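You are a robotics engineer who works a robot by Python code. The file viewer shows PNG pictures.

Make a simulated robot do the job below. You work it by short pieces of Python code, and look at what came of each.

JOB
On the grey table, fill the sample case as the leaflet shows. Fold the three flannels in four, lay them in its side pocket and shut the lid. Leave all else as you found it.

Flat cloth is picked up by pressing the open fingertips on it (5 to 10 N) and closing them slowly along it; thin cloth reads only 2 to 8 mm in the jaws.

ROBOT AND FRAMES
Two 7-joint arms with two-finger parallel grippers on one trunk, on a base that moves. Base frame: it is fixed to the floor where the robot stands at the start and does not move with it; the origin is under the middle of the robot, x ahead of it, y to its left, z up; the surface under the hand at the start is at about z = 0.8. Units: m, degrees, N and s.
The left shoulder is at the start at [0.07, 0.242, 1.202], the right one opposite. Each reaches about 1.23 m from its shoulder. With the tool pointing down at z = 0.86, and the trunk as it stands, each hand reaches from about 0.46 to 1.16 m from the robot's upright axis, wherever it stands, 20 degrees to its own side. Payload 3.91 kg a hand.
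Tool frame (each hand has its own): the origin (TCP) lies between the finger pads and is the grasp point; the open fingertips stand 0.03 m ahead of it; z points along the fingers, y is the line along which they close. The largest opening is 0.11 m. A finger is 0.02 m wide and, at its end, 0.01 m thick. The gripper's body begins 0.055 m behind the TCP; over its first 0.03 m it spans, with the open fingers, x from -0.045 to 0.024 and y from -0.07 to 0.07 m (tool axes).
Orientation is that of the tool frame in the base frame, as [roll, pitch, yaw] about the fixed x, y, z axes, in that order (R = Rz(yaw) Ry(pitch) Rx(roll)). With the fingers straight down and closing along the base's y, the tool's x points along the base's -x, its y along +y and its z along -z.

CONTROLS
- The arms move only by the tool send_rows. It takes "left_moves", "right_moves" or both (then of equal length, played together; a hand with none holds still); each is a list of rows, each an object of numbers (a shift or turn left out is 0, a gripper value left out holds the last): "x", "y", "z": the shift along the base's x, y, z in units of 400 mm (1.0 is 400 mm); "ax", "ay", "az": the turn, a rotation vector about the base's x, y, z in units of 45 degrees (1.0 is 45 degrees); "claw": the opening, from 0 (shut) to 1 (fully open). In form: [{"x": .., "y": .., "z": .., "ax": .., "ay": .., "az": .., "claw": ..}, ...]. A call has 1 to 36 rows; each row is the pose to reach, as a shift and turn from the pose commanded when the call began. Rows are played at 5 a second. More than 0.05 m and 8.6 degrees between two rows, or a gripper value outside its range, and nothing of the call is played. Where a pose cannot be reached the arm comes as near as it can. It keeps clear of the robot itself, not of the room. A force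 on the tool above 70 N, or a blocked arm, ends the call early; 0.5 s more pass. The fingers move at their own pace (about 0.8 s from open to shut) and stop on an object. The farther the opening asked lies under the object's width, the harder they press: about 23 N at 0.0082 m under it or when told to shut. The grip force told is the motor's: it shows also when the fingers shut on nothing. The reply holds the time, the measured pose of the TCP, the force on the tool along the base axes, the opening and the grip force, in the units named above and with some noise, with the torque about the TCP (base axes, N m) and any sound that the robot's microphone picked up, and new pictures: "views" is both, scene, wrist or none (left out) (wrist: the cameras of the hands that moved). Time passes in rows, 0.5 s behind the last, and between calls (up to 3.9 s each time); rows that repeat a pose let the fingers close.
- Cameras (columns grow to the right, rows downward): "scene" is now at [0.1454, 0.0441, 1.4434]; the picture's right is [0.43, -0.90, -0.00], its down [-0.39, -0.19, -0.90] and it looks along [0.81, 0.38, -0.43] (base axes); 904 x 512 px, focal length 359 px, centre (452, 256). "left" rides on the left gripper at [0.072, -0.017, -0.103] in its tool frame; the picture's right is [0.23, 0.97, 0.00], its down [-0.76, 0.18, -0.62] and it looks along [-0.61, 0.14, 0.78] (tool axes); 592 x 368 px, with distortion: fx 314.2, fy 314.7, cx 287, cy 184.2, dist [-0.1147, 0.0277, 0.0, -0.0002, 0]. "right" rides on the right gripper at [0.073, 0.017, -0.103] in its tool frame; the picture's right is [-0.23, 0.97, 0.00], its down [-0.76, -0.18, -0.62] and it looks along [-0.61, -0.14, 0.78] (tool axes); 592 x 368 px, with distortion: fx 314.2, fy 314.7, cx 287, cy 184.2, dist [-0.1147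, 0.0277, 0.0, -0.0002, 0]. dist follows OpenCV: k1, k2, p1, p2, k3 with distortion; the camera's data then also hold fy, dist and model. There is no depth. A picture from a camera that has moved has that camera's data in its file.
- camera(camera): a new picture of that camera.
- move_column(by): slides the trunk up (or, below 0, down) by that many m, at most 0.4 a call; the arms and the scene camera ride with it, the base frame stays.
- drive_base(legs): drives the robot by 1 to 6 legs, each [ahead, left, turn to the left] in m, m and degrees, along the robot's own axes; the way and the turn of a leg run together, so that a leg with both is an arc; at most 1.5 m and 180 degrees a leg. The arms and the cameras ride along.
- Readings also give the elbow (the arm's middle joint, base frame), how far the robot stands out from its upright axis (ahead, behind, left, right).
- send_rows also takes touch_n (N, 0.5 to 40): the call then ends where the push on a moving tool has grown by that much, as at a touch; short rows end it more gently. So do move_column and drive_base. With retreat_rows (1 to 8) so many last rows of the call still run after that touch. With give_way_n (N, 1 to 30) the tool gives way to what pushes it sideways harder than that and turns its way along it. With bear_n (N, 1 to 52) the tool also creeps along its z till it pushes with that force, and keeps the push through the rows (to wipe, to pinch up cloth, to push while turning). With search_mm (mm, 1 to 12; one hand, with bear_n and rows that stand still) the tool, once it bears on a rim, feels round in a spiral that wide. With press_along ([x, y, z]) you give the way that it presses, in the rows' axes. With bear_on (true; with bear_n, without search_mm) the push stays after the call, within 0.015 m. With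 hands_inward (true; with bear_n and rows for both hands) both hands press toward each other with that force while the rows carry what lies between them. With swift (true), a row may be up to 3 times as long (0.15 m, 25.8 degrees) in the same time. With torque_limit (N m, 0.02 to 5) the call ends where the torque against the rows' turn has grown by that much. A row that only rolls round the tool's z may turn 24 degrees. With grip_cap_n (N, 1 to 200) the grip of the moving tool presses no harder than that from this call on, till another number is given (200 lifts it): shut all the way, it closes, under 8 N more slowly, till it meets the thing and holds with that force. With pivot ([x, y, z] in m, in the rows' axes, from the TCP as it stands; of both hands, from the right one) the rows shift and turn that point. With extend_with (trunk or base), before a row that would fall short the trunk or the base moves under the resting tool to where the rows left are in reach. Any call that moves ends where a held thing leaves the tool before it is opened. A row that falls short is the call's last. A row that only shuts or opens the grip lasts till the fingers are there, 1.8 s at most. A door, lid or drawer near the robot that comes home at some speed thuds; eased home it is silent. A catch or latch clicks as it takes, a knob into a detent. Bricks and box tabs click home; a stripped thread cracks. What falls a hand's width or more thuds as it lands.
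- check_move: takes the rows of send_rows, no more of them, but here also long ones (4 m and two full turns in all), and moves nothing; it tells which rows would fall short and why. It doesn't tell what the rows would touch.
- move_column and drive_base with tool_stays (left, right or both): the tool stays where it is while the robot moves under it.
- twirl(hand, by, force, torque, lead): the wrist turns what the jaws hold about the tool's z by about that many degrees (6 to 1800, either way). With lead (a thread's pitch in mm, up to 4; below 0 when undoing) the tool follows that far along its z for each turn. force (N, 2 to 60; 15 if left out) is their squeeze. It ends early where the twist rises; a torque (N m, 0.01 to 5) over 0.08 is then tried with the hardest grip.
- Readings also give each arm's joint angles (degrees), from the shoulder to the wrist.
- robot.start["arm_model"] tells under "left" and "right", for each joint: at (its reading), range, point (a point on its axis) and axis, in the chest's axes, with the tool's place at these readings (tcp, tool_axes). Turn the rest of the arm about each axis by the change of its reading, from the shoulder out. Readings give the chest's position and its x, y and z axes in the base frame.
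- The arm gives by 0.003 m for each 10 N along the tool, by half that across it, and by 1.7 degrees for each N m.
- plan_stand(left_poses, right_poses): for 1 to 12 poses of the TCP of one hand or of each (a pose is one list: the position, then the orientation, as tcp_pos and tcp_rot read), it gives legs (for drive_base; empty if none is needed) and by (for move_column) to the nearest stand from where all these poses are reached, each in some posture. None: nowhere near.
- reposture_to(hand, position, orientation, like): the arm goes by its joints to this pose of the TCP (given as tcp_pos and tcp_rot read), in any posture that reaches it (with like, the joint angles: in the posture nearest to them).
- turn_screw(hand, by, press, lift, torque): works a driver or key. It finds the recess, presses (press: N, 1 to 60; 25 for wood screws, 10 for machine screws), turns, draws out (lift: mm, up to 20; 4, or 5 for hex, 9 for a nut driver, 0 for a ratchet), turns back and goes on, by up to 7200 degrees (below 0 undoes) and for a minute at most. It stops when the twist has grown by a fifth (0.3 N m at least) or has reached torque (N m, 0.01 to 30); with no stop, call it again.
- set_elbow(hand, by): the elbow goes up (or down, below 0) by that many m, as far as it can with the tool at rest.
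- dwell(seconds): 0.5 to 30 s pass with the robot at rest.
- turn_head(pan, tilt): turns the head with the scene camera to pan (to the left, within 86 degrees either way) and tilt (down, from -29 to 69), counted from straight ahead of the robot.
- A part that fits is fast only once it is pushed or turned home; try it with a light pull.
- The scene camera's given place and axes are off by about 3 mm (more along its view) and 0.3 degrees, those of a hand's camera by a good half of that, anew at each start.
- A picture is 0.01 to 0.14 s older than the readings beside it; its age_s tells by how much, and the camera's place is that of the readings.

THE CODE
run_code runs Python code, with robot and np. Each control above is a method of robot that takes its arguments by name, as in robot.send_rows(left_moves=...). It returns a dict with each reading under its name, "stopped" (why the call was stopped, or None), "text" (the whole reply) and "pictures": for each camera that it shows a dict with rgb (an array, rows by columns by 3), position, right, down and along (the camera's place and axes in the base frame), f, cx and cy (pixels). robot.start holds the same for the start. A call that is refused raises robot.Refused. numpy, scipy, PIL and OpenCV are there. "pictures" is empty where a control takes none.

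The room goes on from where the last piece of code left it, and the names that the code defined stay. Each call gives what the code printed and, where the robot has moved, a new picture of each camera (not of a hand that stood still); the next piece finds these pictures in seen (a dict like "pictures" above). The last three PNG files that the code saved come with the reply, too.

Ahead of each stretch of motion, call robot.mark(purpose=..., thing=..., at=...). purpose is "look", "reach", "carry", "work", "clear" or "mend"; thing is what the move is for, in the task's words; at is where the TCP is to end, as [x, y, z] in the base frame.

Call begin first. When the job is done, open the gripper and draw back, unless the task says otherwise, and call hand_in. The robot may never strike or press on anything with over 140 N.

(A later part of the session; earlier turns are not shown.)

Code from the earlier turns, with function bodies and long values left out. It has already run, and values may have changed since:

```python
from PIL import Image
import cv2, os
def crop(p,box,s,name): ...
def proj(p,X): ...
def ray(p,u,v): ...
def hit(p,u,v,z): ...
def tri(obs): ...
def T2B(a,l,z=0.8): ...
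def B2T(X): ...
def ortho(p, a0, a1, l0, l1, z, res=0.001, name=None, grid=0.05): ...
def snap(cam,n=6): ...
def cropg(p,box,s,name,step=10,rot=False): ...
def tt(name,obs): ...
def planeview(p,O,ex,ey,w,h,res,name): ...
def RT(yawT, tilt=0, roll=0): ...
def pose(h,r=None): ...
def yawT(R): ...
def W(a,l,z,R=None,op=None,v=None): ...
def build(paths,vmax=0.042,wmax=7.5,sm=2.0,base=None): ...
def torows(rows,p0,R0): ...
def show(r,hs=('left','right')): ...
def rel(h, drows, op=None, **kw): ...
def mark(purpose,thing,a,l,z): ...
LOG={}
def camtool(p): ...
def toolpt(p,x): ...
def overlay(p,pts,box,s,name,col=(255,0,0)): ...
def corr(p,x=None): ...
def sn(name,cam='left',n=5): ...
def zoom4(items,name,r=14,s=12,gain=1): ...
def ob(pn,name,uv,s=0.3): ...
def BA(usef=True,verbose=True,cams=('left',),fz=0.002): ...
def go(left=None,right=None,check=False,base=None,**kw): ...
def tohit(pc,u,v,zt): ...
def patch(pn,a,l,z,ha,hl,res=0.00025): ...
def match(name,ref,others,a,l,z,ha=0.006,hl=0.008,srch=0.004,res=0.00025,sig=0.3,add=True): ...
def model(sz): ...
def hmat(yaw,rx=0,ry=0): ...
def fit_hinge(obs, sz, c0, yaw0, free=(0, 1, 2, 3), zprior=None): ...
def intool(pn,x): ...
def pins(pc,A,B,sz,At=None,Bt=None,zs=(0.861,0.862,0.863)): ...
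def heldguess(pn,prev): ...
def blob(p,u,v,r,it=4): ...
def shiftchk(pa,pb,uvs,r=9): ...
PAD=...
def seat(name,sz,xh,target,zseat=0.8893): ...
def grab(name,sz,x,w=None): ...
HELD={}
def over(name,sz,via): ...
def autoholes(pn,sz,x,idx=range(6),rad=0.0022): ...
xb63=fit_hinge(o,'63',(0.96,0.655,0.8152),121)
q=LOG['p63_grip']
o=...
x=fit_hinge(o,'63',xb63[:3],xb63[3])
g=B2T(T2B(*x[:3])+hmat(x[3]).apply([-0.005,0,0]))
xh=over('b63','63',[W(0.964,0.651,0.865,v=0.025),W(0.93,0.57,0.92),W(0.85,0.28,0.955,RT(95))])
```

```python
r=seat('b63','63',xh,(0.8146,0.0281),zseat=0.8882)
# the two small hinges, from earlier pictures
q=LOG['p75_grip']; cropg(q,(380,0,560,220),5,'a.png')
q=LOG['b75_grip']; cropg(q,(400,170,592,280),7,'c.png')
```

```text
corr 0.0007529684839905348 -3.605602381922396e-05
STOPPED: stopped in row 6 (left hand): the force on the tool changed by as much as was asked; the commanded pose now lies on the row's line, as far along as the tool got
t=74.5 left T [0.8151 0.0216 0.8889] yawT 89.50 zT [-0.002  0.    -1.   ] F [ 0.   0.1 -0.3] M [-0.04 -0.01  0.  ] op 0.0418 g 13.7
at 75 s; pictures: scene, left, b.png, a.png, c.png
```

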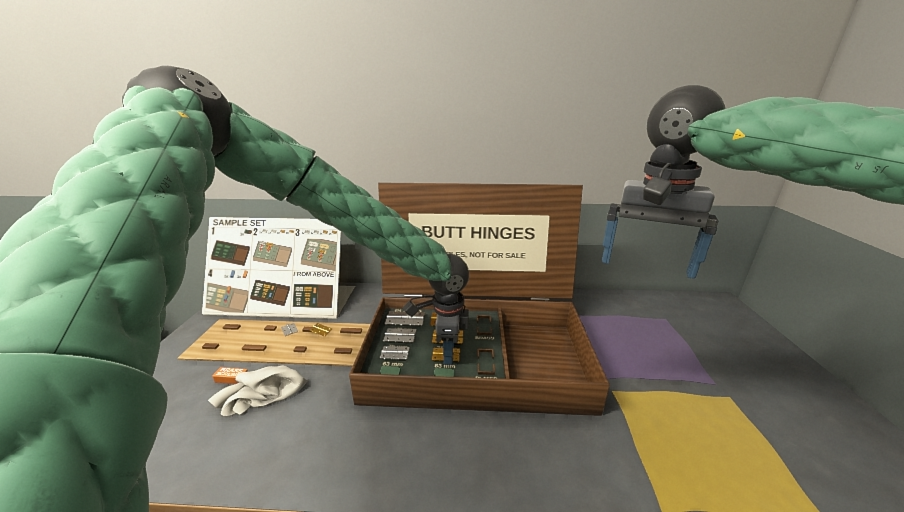

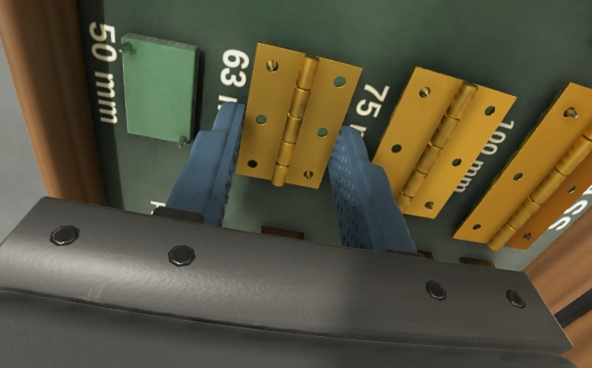

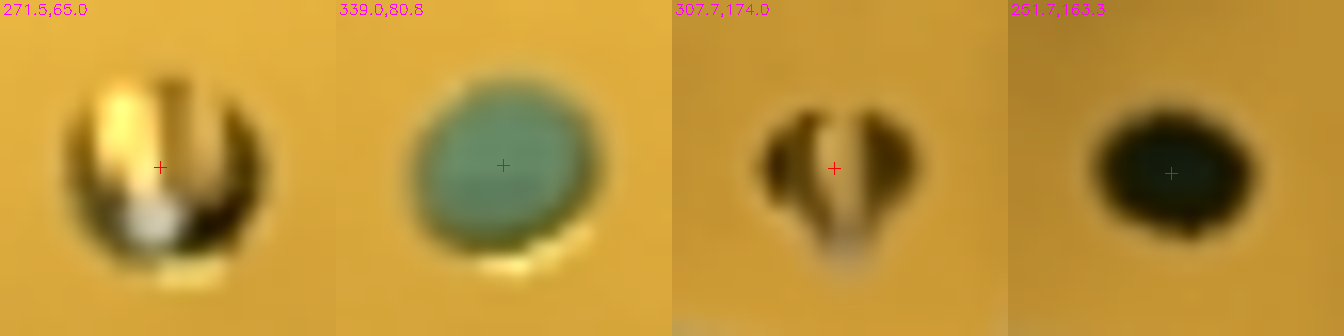

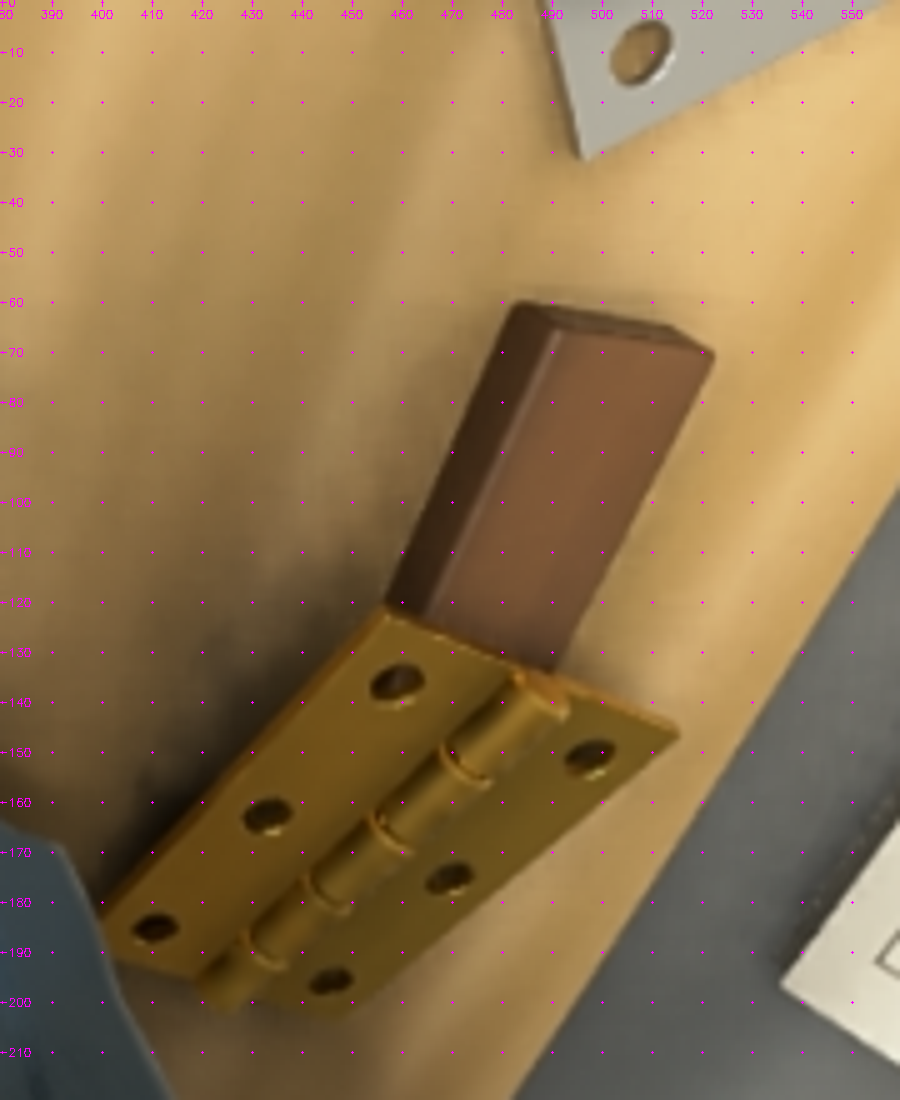

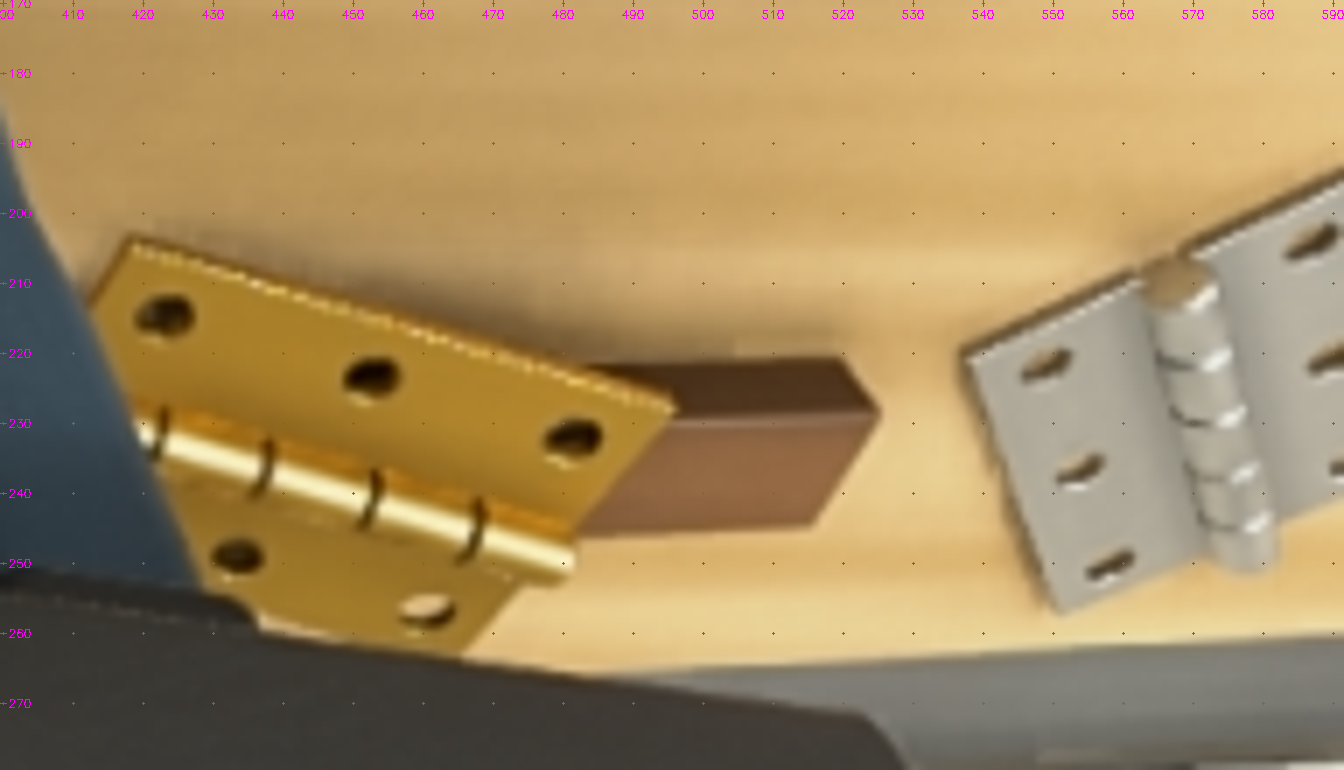

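```python
q=LOG['p75_grip']; q2=LOG['b75_grip']
o=[('p75_grip',i,*blob(q,u,v,4.3)) for i,(u,v) in [(0,(459,136)),(1,(433,162.5)),(2,(410.5,185)),(3,(497.5,151)),(4,(469.5,175)),(5,(446,195.5))]]
o2=[('b75_grip',i,*blob(q2,u,v,3.5)) for i,(u,v) in [(2,(423,214.5)),(1,(452.5,223.5)),(0,(481.5,232.5)),(4,(433.5,249)),(3,(460.5,256.7))]]
xb50=fit_hinge(o+o2,'50',(0.9625,0.397,0.812),73,range(6)); fit_hinge(o,'50',(0.9625,0.397,0.812),73,range(6))
o=[('p100_hover',5,353,177.4),('p100_hover',2,361.4,198.5),('b75_grip',2,549,221.5),('b75_grip',1,554,236.5),('b75_grip',0,558,250),('b75_grip',5,587,204),('p75_grip',2,507.7,10)]
print([B2T(hit(corr(LOG[a]),u,v,0.807)) for a,i,u,v in o])
for yw in (37.5,):
    print([B2T(X) for X in T2B(0.9668,0.488,0.807)+hmat(yw).apply(model('50'))])
```

```text
50 fit [ 0.9624  0.393   0.8126 76.2194  0.3367 11.8644] rms 0.32
50 fit [ 0.9625  0.3929  0.8122 76.2221  0.322  11.6995] rms 0.11
[array([0.9447, 0.488 , 0.807 ]), array([0.9591, 0.4692, 0.807 ]), array([0.9591, 0.467 , 0.807 ]), array([0.9742, 0.4788, 0.807 ]), array([0.9892, 0.4902, 0.807 ]), array([0.9447, 0.486 , 0.807 ]), array([0.9586, 0.4665, 0.807 ])]
[array([0.9746, 0.509 , 0.807 ]), array([0.9596, 0.4974, 0.807 ]), array([0.9445, 0.4859, 0.807 ]), array([0.9891, 0.4901, 0.807 ]), array([0.974 , 0.4786, 0.807 ]), array([0.959, 0.467, 0.807])]
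at 75 s; pictures: none, as the robot has not moved
```

```python
mark('clear','63 mm brass hinge',0.815,0.022,0.95)
r=rel('left',[(0,0,0,0.051)])
x=xb50; Rg=hmat(x[3],0,x[5]); C=T2B(*x[:3])
g=B2T(C+Rg.apply([0.003,0,-0.0262])); g1=B2T(C+Rg.apply([0.003,0,-0.052])); print(g,g1)
mark('reach','50 mm brass hinge',*g)
r=go(left=[W(0.815,0.022,0.91,v=0.025),W(0.83,0.06,0.95),W(0.94,0.32,0.945,Rg,0.052),W(g1[0],g1[1]-0.005,0.89),W(*g1,v=0.025)])
p=sn('b50_hover')
xx=fit_hinge(autoholes('b50_hover','50',x),'50',x[:3],x[3],range(6))
```

```text
t=75.3 left T [0.8152 0.022  0.8891] yawT 89.10 zT [-0.004 -0.002 -1.   ] F [0.2 0.1 0.3] M [-0.03  0.02  0.  ] op 0.0508 g 0.0
[0.9618 0.3906 0.8388] [0.9606 0.3855 0.8641]
t=78.6 left T [0.9604 0.3849 0.8633] yawT 76.20 zT [ 0.048  0.197 -0.979] F [-0.1  0.4  0.4] M [-0.05  0.01  0.  ] op 0.0508 g 0.1
50 fit [ 0.9626  0.3931  0.8118 76.3226  0.2844 11.4529] rms 0.09
at 79 s; pictures: scene, left
```

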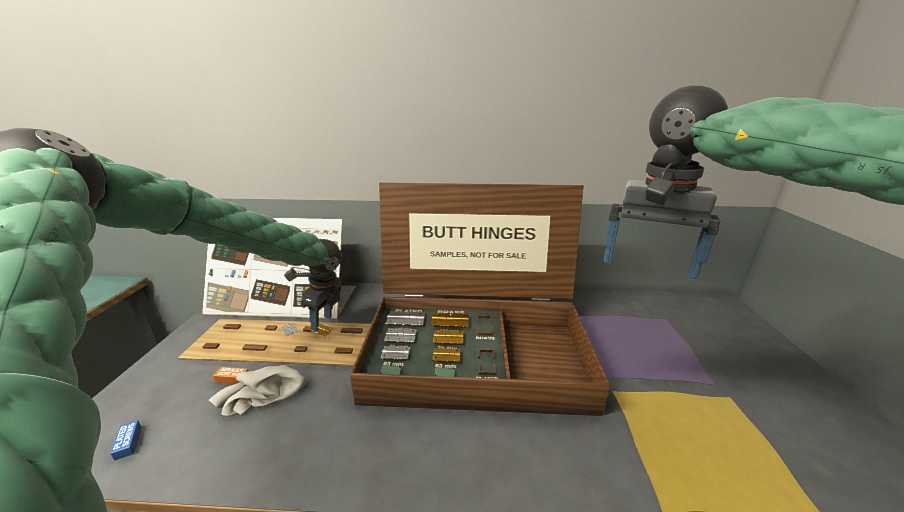

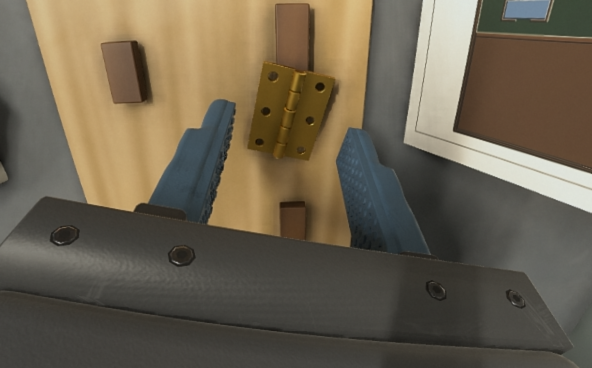

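```python
x=xx; C=T2B(*x[:3]); g=B2T(C+Rg.apply([0.003,0,-0.0258]))
r=go(left=[W(*g,op=0.048,v=0.012)],touch_n=4)
p=sn('b50_low')
xx=fit_hinge(autoholes('b50_low','50',x),'50',x[:3],x[3],range(6)); off=intool('b50_low',xx); print(off)
if abs(off[0][1])<0.003 and 0.023<off[0][2]<0.028:
    rel('left',[(0,0,0,0.026)])
    p=sn('b50_grip')
    xx=fit_hinge(autoholes('b50_grip','50',xx),'50',xx[:3],xx[3],range(6)); HELD['b50']=intool('b50_grip',xx); print(HELD['b50'], np.degrees((p['pose'][1].inv()*hmat(*xx[3:])).as_rotvec()))
```

```text
t=80.4 left T [0.9621 0.3911 0.8381] yawT 76.20 zT [ 0.048  0.195 -0.98 ] F [0.1 0.4 0.3] M [-0.06  0.02  0.  ] op 0.0478 g 0.0
50 fit [ 0.9625  0.3928  0.8115 76.2754  0.0313 11.3012] rms 0.23
(array([-0.0036, -0.0001,  0.0264]), np.float64(0.07543787095319487))
t=81.7 left T [0.9621 0.3905 0.8379] yawT 76.20 zT [ 0.051  0.2   -0.979] F [ 0.1 -0.  -0.2] M [-0.02  0.04  0.  ] op 0.0357 g 13.5
50 fit [ 0.9626  0.3919  0.8114 75.8974 -0.08   11.0848] rms 0.22
(array([-0.004 ,  0.0002,  0.0262]), np.float64(-0.30264009278585036)) [-0.0403 -0.8157  0.2953]
at 82 s; pictures: scene, left
```

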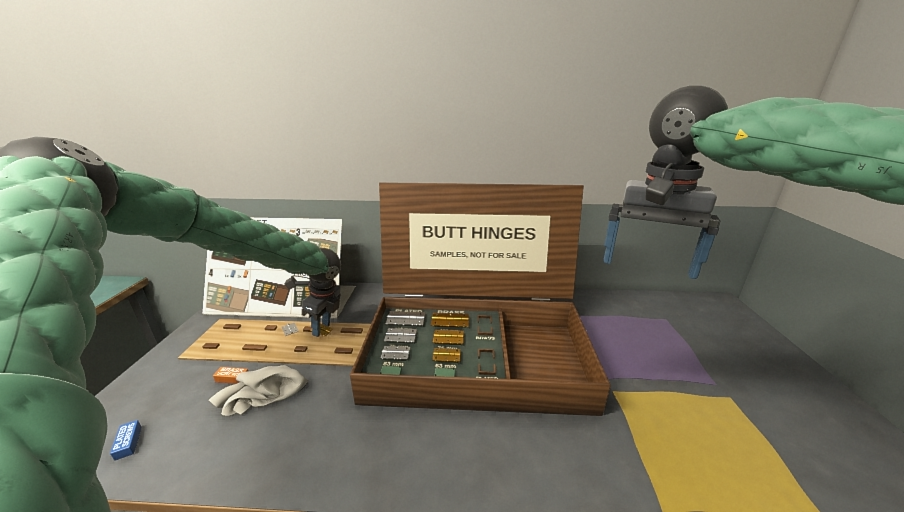

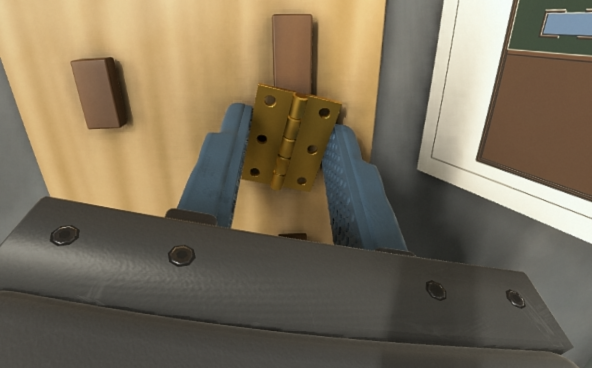

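```python
q=LOG['b50_grip']; qc=corr(q)
def toolplane(pc,u,v,ax,val):
    t,R=pc['pose']; o=R.inv().apply(pc['position']-t); d=R.inv().apply(ray(pc,u,v)); return o+d*(val-o[ax])/d[ax]
qq=dict(q); qq['rgb']=np.clip(q['rgb'].astype(float)*1.7,0,255).astype(np.uint8)
cropg(qq,(150,90,270,230),6,'a.png')
# view in the plane x=+0.0095 of the tool
ys=np.arange(-0.06,0.0,0.0001); zs=np.arange(-0.06,0.035,0.0001); Yg,Zg=np.meshgrid(ys,zs)
X=q['pose'][0]+q['pose'][1].apply(np.stack([np.full(Yg.size,0.0095),Yg.ravel(),Zg.ravel()],1)); uv=proj(qc,X).astype(np.float32).reshape(*Yg.shape,2)
im=cv2.remap(qq['rgb'],uv[...,0],uv[...,1],cv2.INTER_CUBIC)
for y in range(-60,0,5):
    for z in range(-60,35,5): cv2.drawMarker(im,((y+60)*10,(z+60)*10),(255,0,0),cv2.MARKER_CROSS,5,1)
for y in range(-60,0,10): cv2.putText(im,str(y),((y+60)*10,12),cv2.FONT_HERSHEY_SIMPLEX,.4,(255,0,255),1)
for z in range(-50,35,10): cv2.putText(im,str(z),(0,(z+60)*10),cv2.FONT_HERSHEY_SIMPLEX,.4,(255,0,255),1)
Image.fromarray(im).save('b.png')
ims=[]
for pn in ('b63_pre2','b75_pre','p63_pre2'):
    im=np.array(Image.fromarray(LOG[pn]['rgb']).crop((0,0,220,210)).resize((440,420),Image.BICUBIC)); 
    for a,z,col in ((0.720,0.854,(255,0,0)),(0.720,0.886,(0,255,0)),(0.710,0.886,(0,255,255))):
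        for l in np.arange(-0.06,0.22,0.02):
            u,v=proj(corr(LOG[pn]),T2B(a+(l-0.03)*0.0052,l,z)); cv2.drawMarker(im,(int(2*u+1),int(2*v+1)),col,cv2.MARKER_CROSS,7,1)
    ims.append(im)
Image.fromarray(np.hstack(ims)).save('c.png')
```

```text
Traceback (most recent call last):
  File "code49", line 21, in <module>
    u,v=proj(corr(LOG[pn]),T2B(a+(l-0.03)*0.0052,l,z)); cv2.drawMarker(im,(int(2*u+1),int(2*v+1)),col,cv2.MARKER_CROSS,7,1)
                                                        ~~~~~~~~~~~~~~^^^^^^^^^^^^^^^^^^^^^^^^^^^^^^^^^^^^^^^^^^^^^^^^^^^^^
cv2.error: OpenCV(4.12.0) :-1: error: (-5:Bad argument) in function 'drawMarker'
> Overload resolution failed:
>  - Can't parse 'position'. Sequence item with index 0 has a wrong type
>  - Can't parse 'position'. Sequence item with index 0 has a wrong type
at 82 s; pictures: a.png, b.png
```

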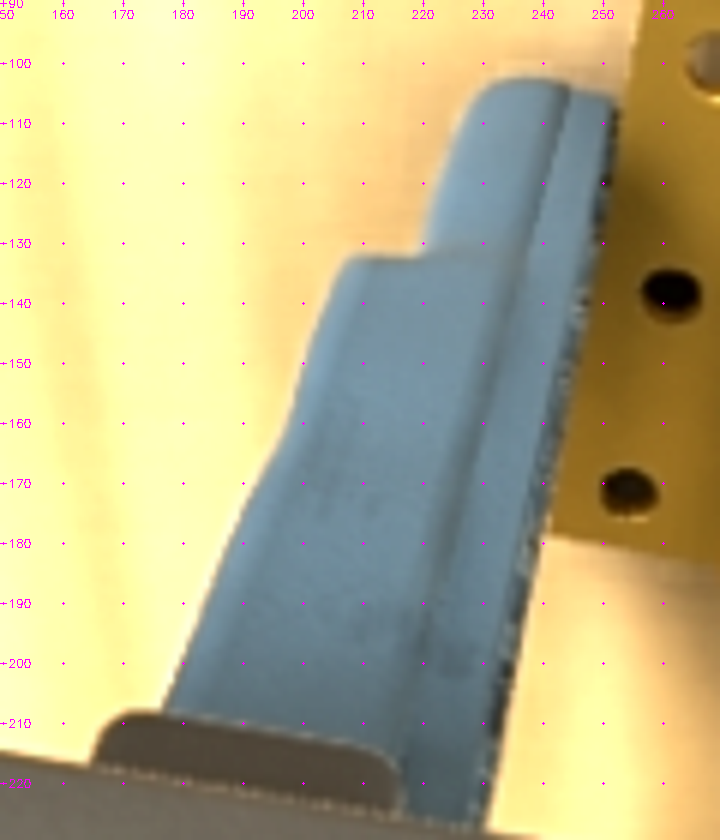

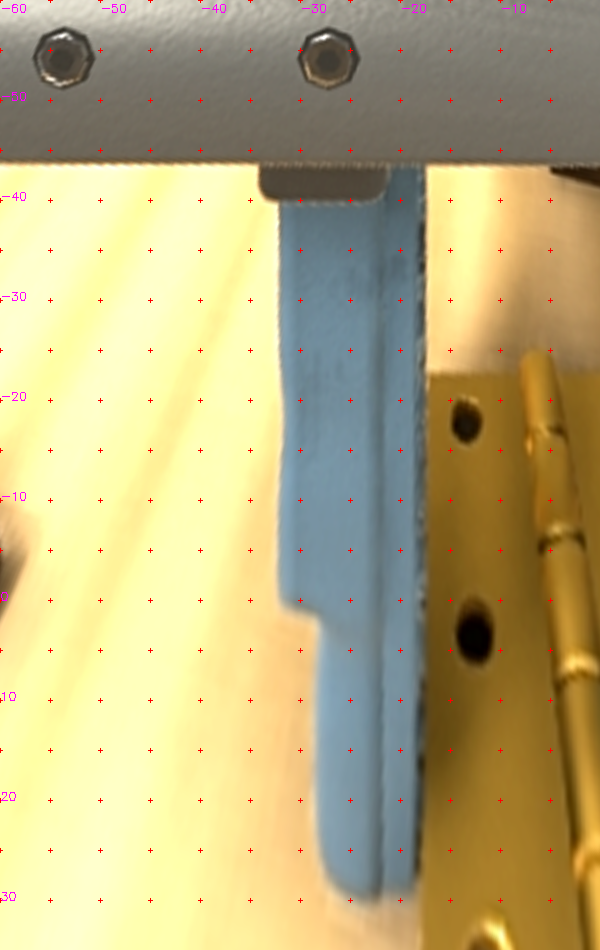

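```python
PAD['b50']=(0.7561,0.0286)
HELD['b50']=(HELD['b50'][0],0.0)
t=B2T(pose('left')[0])
xh=over('b50','50',[W(t[0]-0.001,t[1]-0.005,0.865,v=0.025),W(0.92,0.34,0.945,RT(82)),W(0.83,0.19,0.955)])
xh6=fit_hinge(autoholes('b50_pre2','50',xh),'50',xh[:3],xh[3],range(6))
match('x','b63_pre2',['b50_pre2'],0.786,0.045,0.854,0.004,0.008,add=False)
match('x','b63_pre2',['b50_pre2'],0.7295,0.045,0.854,0.004,0.008,add=False)
x63=fit_hinge(autoholes('b50_pre2','63',np.array([0.815,0.028,0.864,89.7,0,0]),(1,3,4)),'63',(0.815,0.028,0.864),89.7)
q=LOG['b63_pre2'];q2=LOG['p63_pre2']
zoom4([(q,138,43),(q,189,132),(q2,139,52),(q2,190,138)],'a.png',r=10,s=16,gain=1.6)
```

```text
t=85.5 left T [0.7558 0.0331 0.8997] yawT 89.70 zT [ 0.002 -0.005 -1.   ] F [-0.1  0.1 -0.2] M [-0.03 -0.01  0.01] op 0.0357 g 13.4
50 fit [ 0.7561  0.0295  0.8747 89.778   0.      0.    ] rms 0.06
(array([-0.0034,  0.0002,  0.025 ]), np.float64(0.07800292791117158))
50 fit [ 0.7561  0.0295  0.8747 89.7608  0.0365 -0.1351] rms 0.06
x b50_pre2 score 0.98 shift mm 0.56 0.09
x b50_pre2 score 0.97 shift mm 0.64 0.08
63 fit [ 0.8148  0.028   0.8641 89.4251  0.      0.    ] rms 0.04
at 85 s; pictures: scene, left, b.png, a.png
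```

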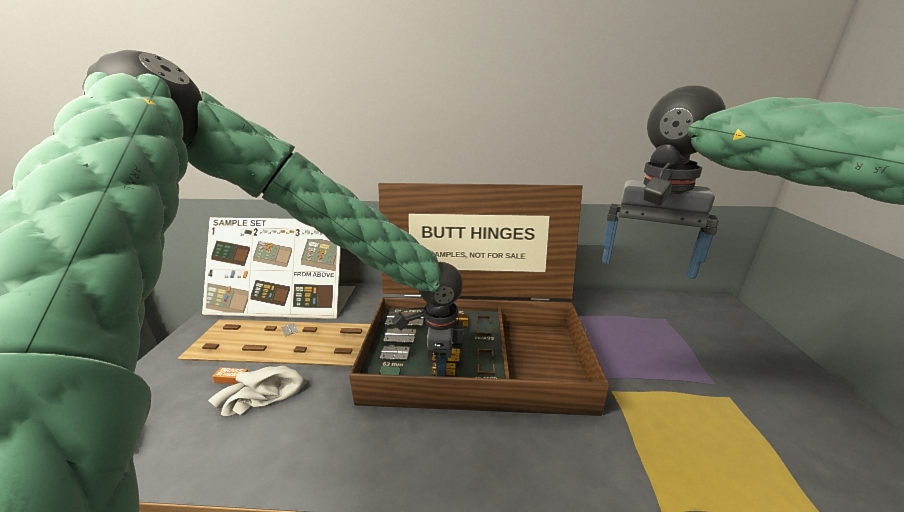

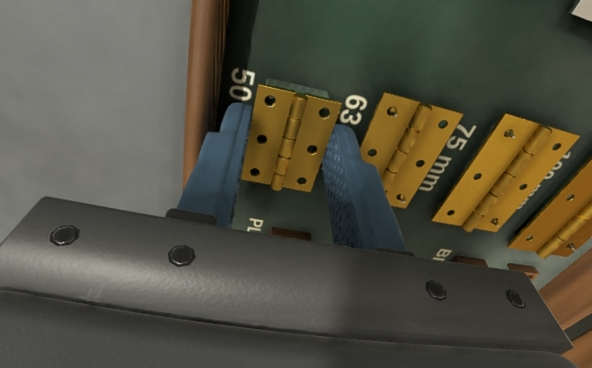

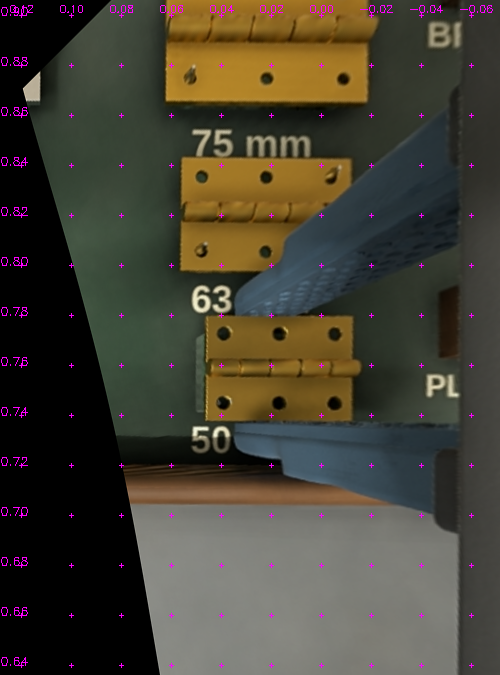

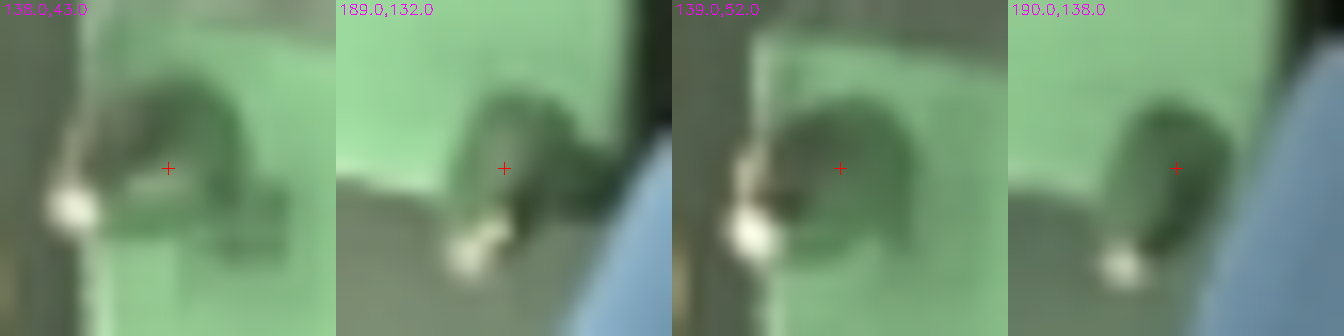

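```python
pins(corr(LOG['b63_pre2']),(138.3,41.8),(190,130.2),'50',(132,45.5),(186.8,137.7),zs=(0.862,0.8625))
pins(corr(LOG['p63_pre2']),(139.3,52),(189.8,136.8),'50',(133.5,55.8),(186.7,144.2),zs=(0.862,0.8625))
qc=corr(LOG['b63_pre2']); cen=(B2T(hit(qc,138.3,41.8,0.8623))+B2T(hit(qc,190,130.2,0.8623)))/2+[0.0005,0.0001,0]; print(cen)
if abs(cen[0]-xh[0])<0.002 and abs(cen[1]-xh[1])<0.002:
    r=seat('b50','50',xh,(cen[0]-0.0002,cen[1]),zseat=0.8887)
```

```text
50 z=0.862 centre [0.7555 0.0283 0.862 ] len 0.0447 (want 0.0448) yaw 89.97 tips [0.7553 0.0277 0.8675] 0.0456
50 z=0.8625 centre [0.7557 0.0286 0.8625] len 0.0445 (want 0.0448) yaw 89.97 tips [0.7554 0.028  0.868 ] 0.0454
50 z=0.862 centre [0.7565 0.1494 0.862 ] len 0.0447 (want 0.0448) yaw 89.99 tips [0.7562 0.1489 0.8675] 0.0456
50 z=0.8625 centre [0.7566 0.1497 0.8625] len 0.0445 (want 0.0448) yaw 89.99 tips [0.7564 0.1492 0.868 ] 0.0454
[0.7561 0.0286 0.8623]
corr -0.00011801913934783581 -0.0009293208281533349
STOPPED: stopped in row 6 (left hand): the force on the tool changed by as much as was asked; the commanded pose now lies on the row's line, as far along as the tool got
t=87.3 left T [0.7558 0.0328 0.8891] yawT 89.70 zT [-0.    -0.003 -1.   ] F [-0.1  0.2 -0.1] M [-0.03 -0.02  0.01] op 0.0357 g 13.8
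at 87 s; pictures: scene, left, b.png
```

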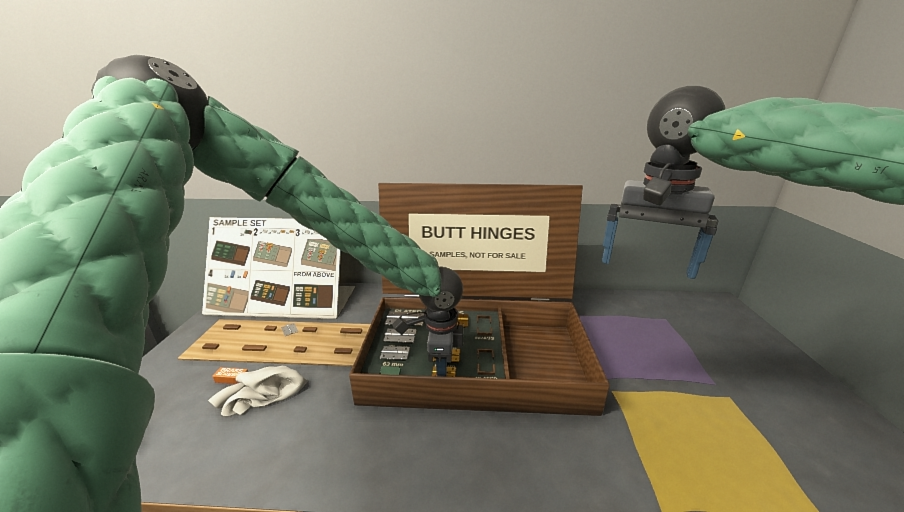

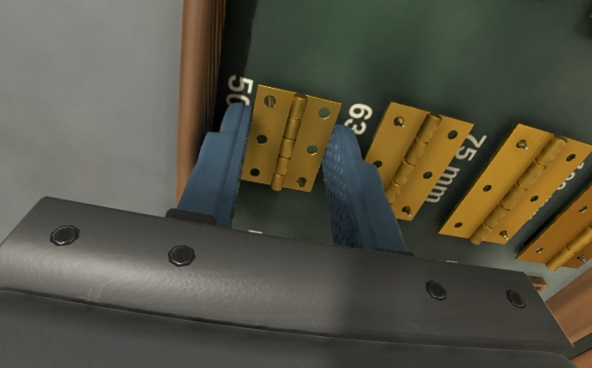

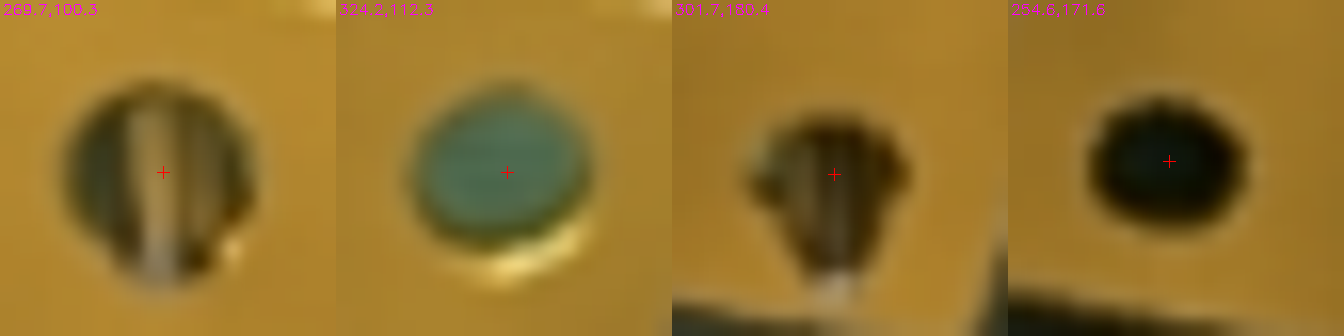

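```python
mark('clear','50 mm brass hinge',0.756,0.033,0.95)
r=rel('left',[(0,0,0,0.0425)])
x=np.array([0.9668,0.488,0.8072,37.5,0,0])
mark('reach','50 mm plated hinge',x[0],x[1],0.8355)
r=go(left=[W(0.7562,0.033,0.915,v=0.025),W(0.775,0.07,0.95),W(0.88,0.31,0.945,RT(60)),W(x[0]-0.005,x[1]-0.01,0.895,RT(x[3]),0.05),W(x[0],x[1],0.862,v=0.025)])
p=sn('p50_hover')
xx=fit_hinge(autoholes('p50_hover','50',x),'50',x[:3],x[3])
cropg(p,(180,20,420,220),5,'a.png')
```

```text
t=88.1 left T [0.7561 0.0322 0.8891] yawT 89.70 zT [-0.    -0.005 -1.   ] F [ 2.5 -0.  -0.3] M [-0.03 -0.05 -0.02] op 0.042 g 0.0
t=92.0 left T [0.9665 0.4874 0.8613] yawT 37.40 zT [ 0.001  0.001 -1.   ] F [ 0.2 -0.2  0.2] M [0.02 0.03 0.01] op 0.0508 g 0.0
50 fit [ 0.9656  0.4877  0.8071 37.5887  0.      0.    ] rms 0.11
at 92 s; pictures: scene, left, a.png
```

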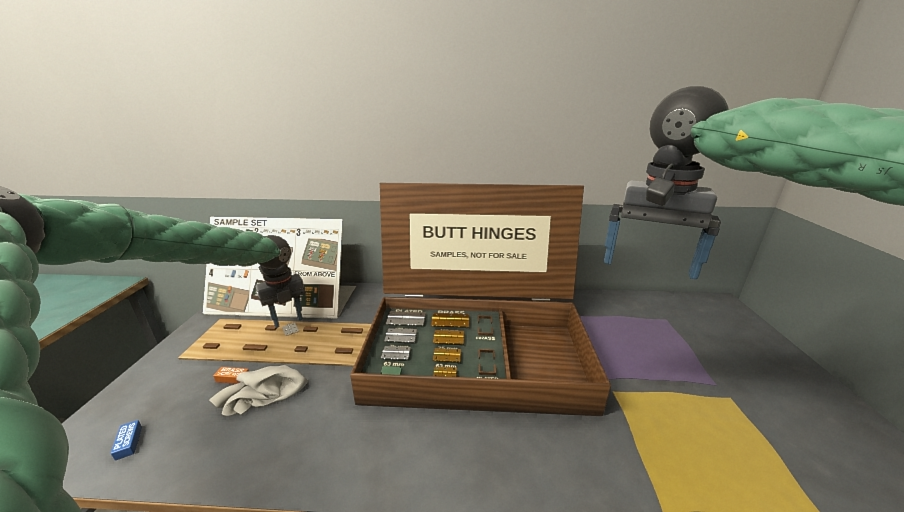

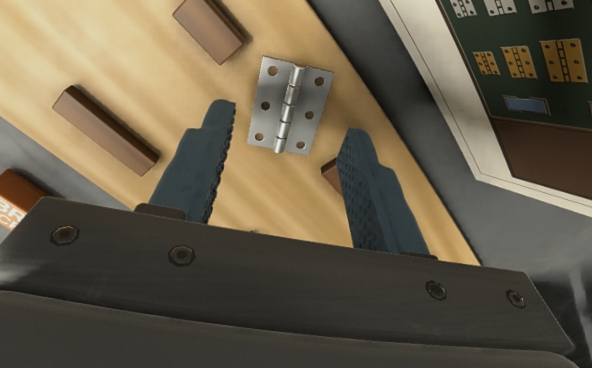

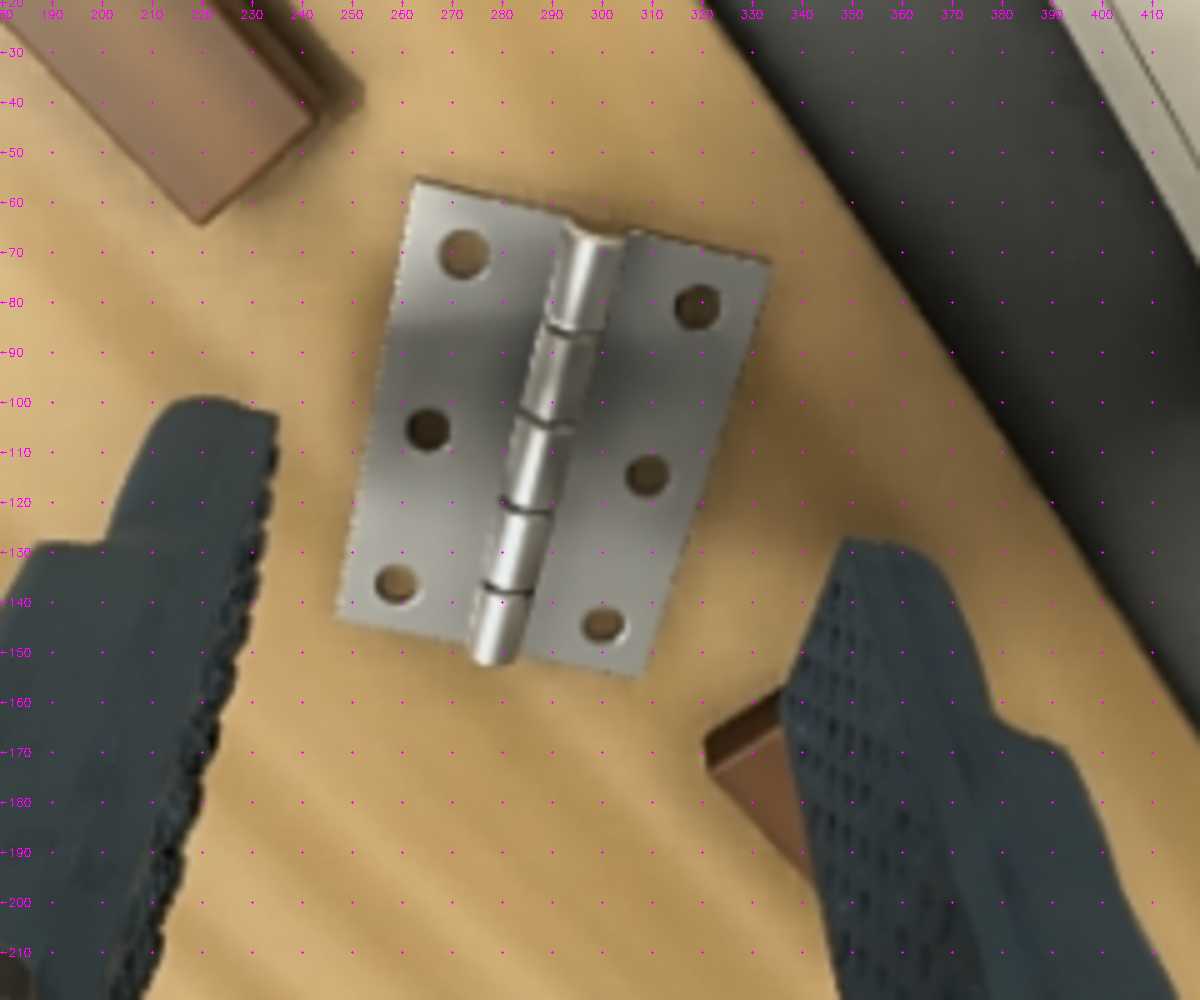

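```python
x=xx
r=go(left=[W(x[0],x[1],0.841,op=0.046,v=0.012),W(x[0],x[1],0.832,v=0.003)],touch_n=4,sm=1)
p=sn('p50_low')
xx=fit_hinge(autoholes('p50_low','50',x),'50',x[:3],x[3]); off=intool('p50_low',xx); print(off)
```

```text
STOPPED: stopped in row 6 (left hand): the force on the tool changed by as much as was asked; the commanded pose now lies on the row's line, as far along as the tool got
t=94.0 left T [0.9663 0.4875 0.8358] yawT 37.40 zT [-0.001 -0.001 -1.   ] F [ 0.6 -0.6  2.7] M [ 0.03 -0.   -0.01] op 0.0465 g 0.2
50 fit [ 0.9658  0.4876  0.8067 37.5419  0.      0.    ] rms 0.15
(array([-0.0003, -0.0003,  0.0291]), np.float64(0.14192370582627234))
at 94 s; pictures: scene, left
```

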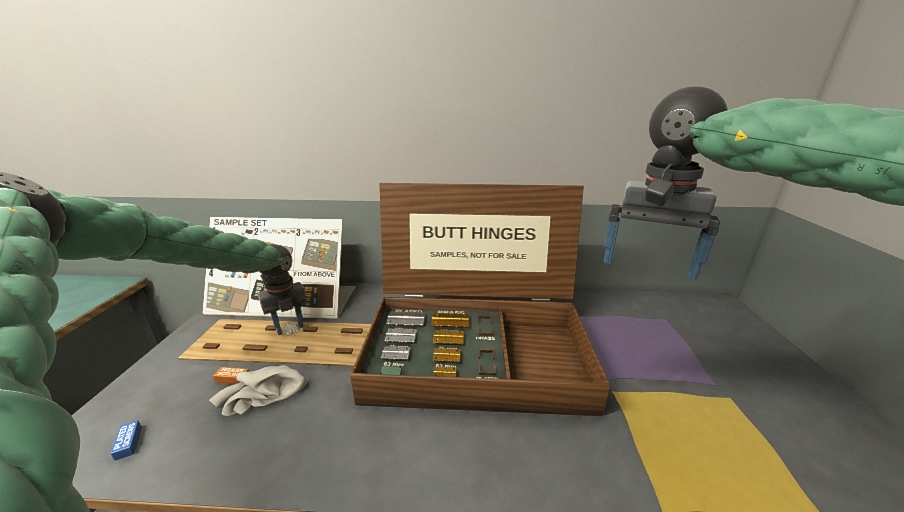

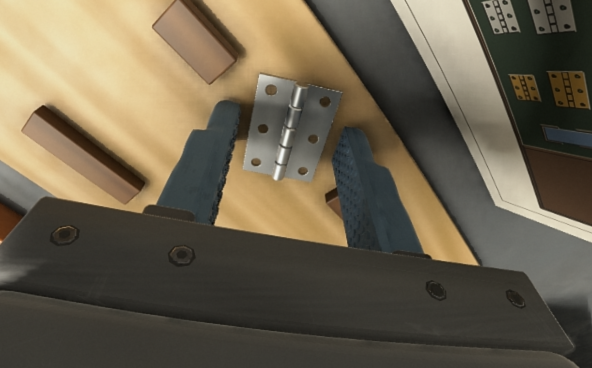

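```python
r=rel('left',[(0,0,0,0.026)])
p=sn('p50_grip')
xx=fit_hinge(autoholes('p50_grip','50',xx),'50',xx[:3],xx[3],range(6)); HELD['p50']=intool('p50_grip',xx); print(HELD['p50'])
cropg(p,(180,40,420,220),5,'a.png')
```

```text
t=95.0 left T [0.966  0.4881 0.8359] yawT 37.30 zT [-0.001 -0.001 -1.   ] F [0.  0.1 2.9] M [ 0.   -0.04  0.02] op 0.0357 g 13.9
50 fit [ 0.9658  0.488   0.8072 37.1654  0.7848  0.0225] rms 0.15
(array([-0.0001, -0.0001,  0.0287]), np.float64(-0.1345626025468718))
at 95 s; pictures: scene, left, a.png
```

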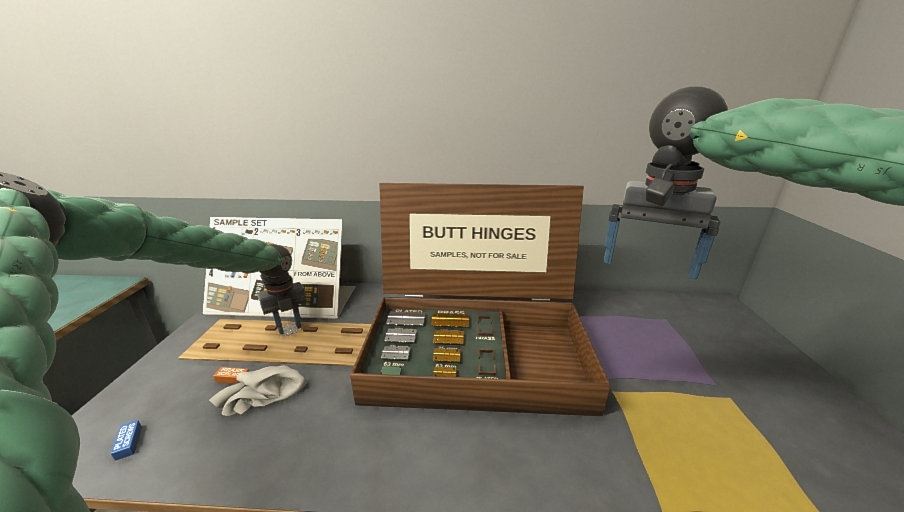

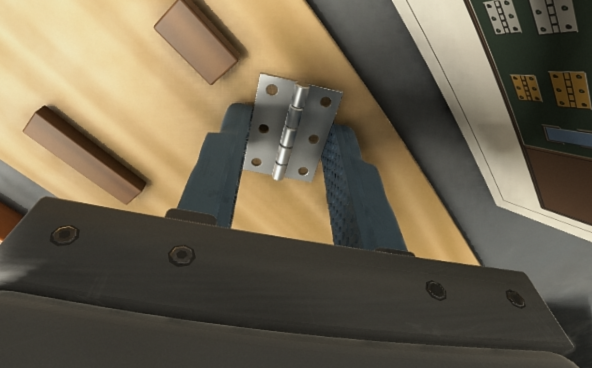

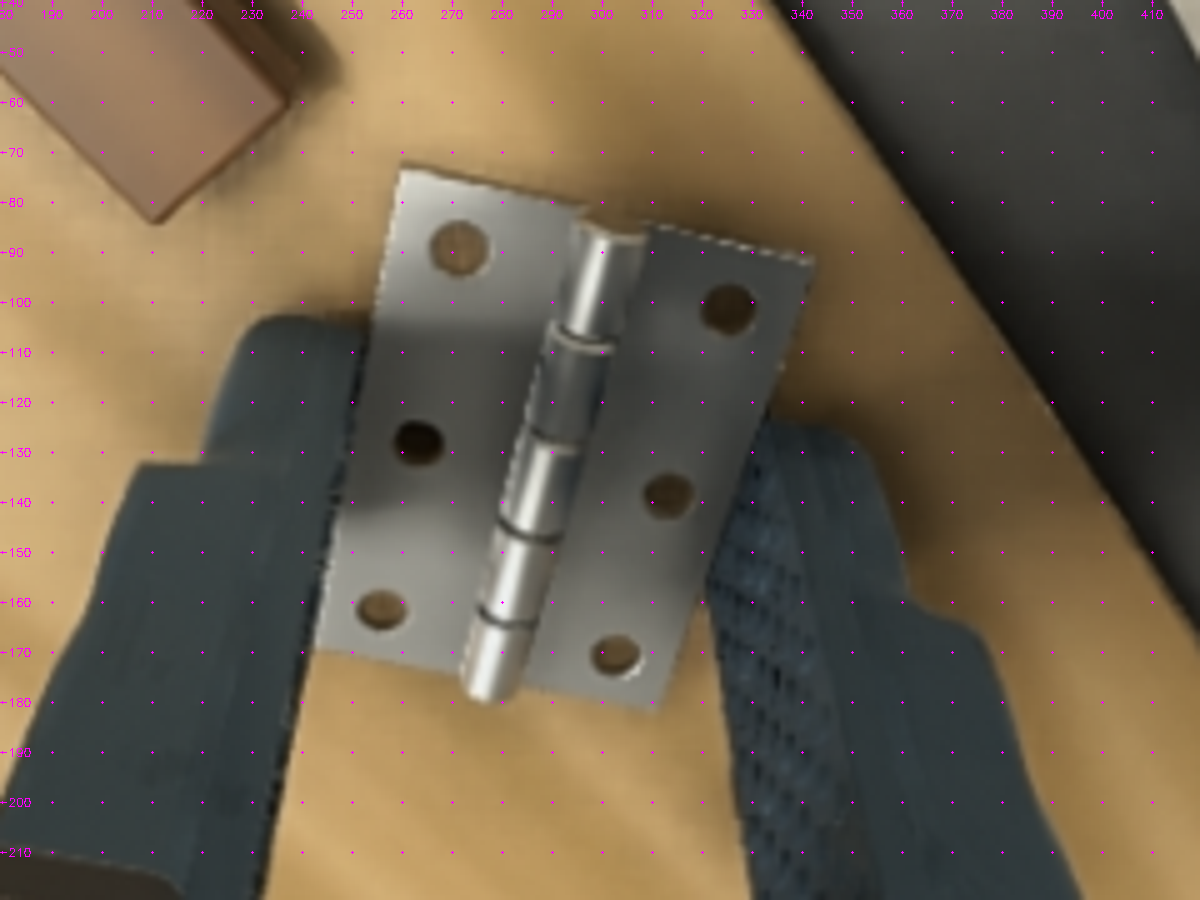

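```python
mark('carry','50 mm plated hinge',0.757,0.15,0.892)
t=B2T(pose('left')[0])
r=go(left=[W(t[0],t[1],0.86,v=0.012)])
p=sn('p50_lift')
g=heldguess('p50_lift',HELD['p50']); xx=fit_hinge(autoholes('p50_lift','50',g),'50',g[:3],g[3],range(6)); h=intool('p50_lift',xx); print(h)
if abs(h[0][2]-HELD['p50'][0][2])<0.0012 and r['left_opening']>0.034:
    PAD['p50']=(0.7570,0.1496); HELD['p50']=(h[0],0.0)
    xh=over('p50','50',[W(0.92,0.42,0.92,RT(55),v=0.035),W(0.83,0.28,0.95,RT(80),v=0.035)])
    match('x','p63_pre2',['p50_pre2'],0.787,0.166,0.854,0.004,0.008,add=False)
    match('x','p63_pre2',['p50_pre2'],0.7305,0.166,0.854,0.004,0.008,add=False)
    x63=fit_hinge(autoholes('p50_pre2','63',np.array([0.816,0.149,0.864,89.7,0,0]),(1,3,4)),'63',(0.816,0.149,0.864),89.7)
```

```text
t=97.1 left T [0.9658 0.4881 0.8605] yawT 37.30 zT [-0.003 -0.002 -1.   ] F [ 0.2  0.5 -0.3] M [-0.07  0.02  0.01] op 0.0357 g 13.5
50 fit [ 0.9659  0.4884  0.8325 37.1922  0.486  -0.1124] rms 0.28
(array([ 0.0004, -0.0002,  0.028 ]), np.float64(-0.10776623584777667))
t=101.3 left T [0.7566 0.1491 0.9009] yawT 89.80 zT [-0.  0. -1.] F [ 0.4  0.2 -0.1] M [-0.04  0.06  0.  ] op 0.0357 g 13.5
50 fit [ 0.7566  0.1491  0.872  89.855   0.      0.    ] rms 0.06
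(array([-0.0001,  0.    ,  0.0289]), np.float64(0.054967713379255656))
x p50_pre2 score 0.99 shift mm 0.33 0.04
x p50_pre2 score 0.97 shift mm 0.34 0.07
63 fit [ 0.816   0.15    0.8643 89.6042  0.      0.    ] rms 0.04
at 101 s; pictures: scene, left, b.png
```

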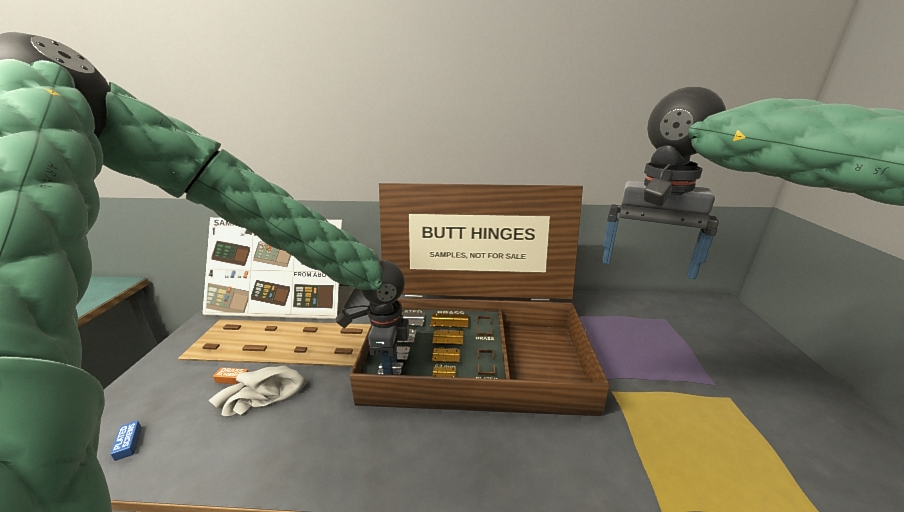

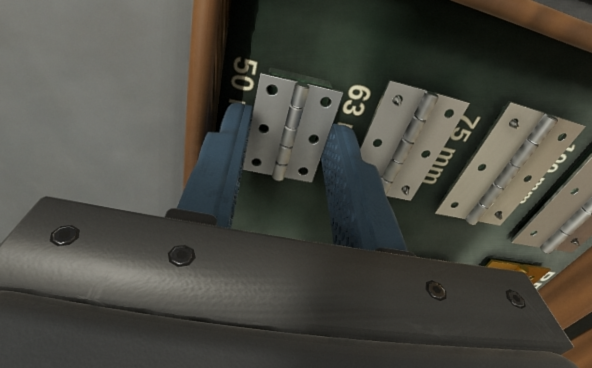

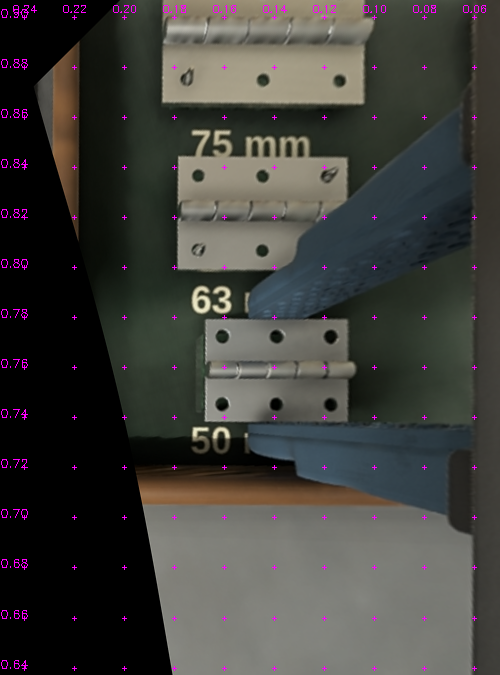

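```python
r=seat('p50','50',xh,(0.7568,0.1496),zseat=0.8922)
cropg(LOG['p100_low'],(0,0,130,190),5,'a.png')
cropg(LOG['S0'],(100,410,160,470),12,'c.png')
```

```text
corr 0.00020022372375938513 0.000531452077075667
STOPPED: stopped in row 5 (left hand): the force on the tool changed by as much as was asked; the commanded pose now lies on the row's line, as far along as the tool got
t=103.0 left T [0.7572 0.1503 0.8928] yawT 89.80 zT [-0.  0. -1.] F [-0.1  0.2 -0.3] M [-0.03 -0.02  0.01] op 0.0357 g 13.0
at 103 s; pictures: scene, left, b.png, a.png, c.png
```

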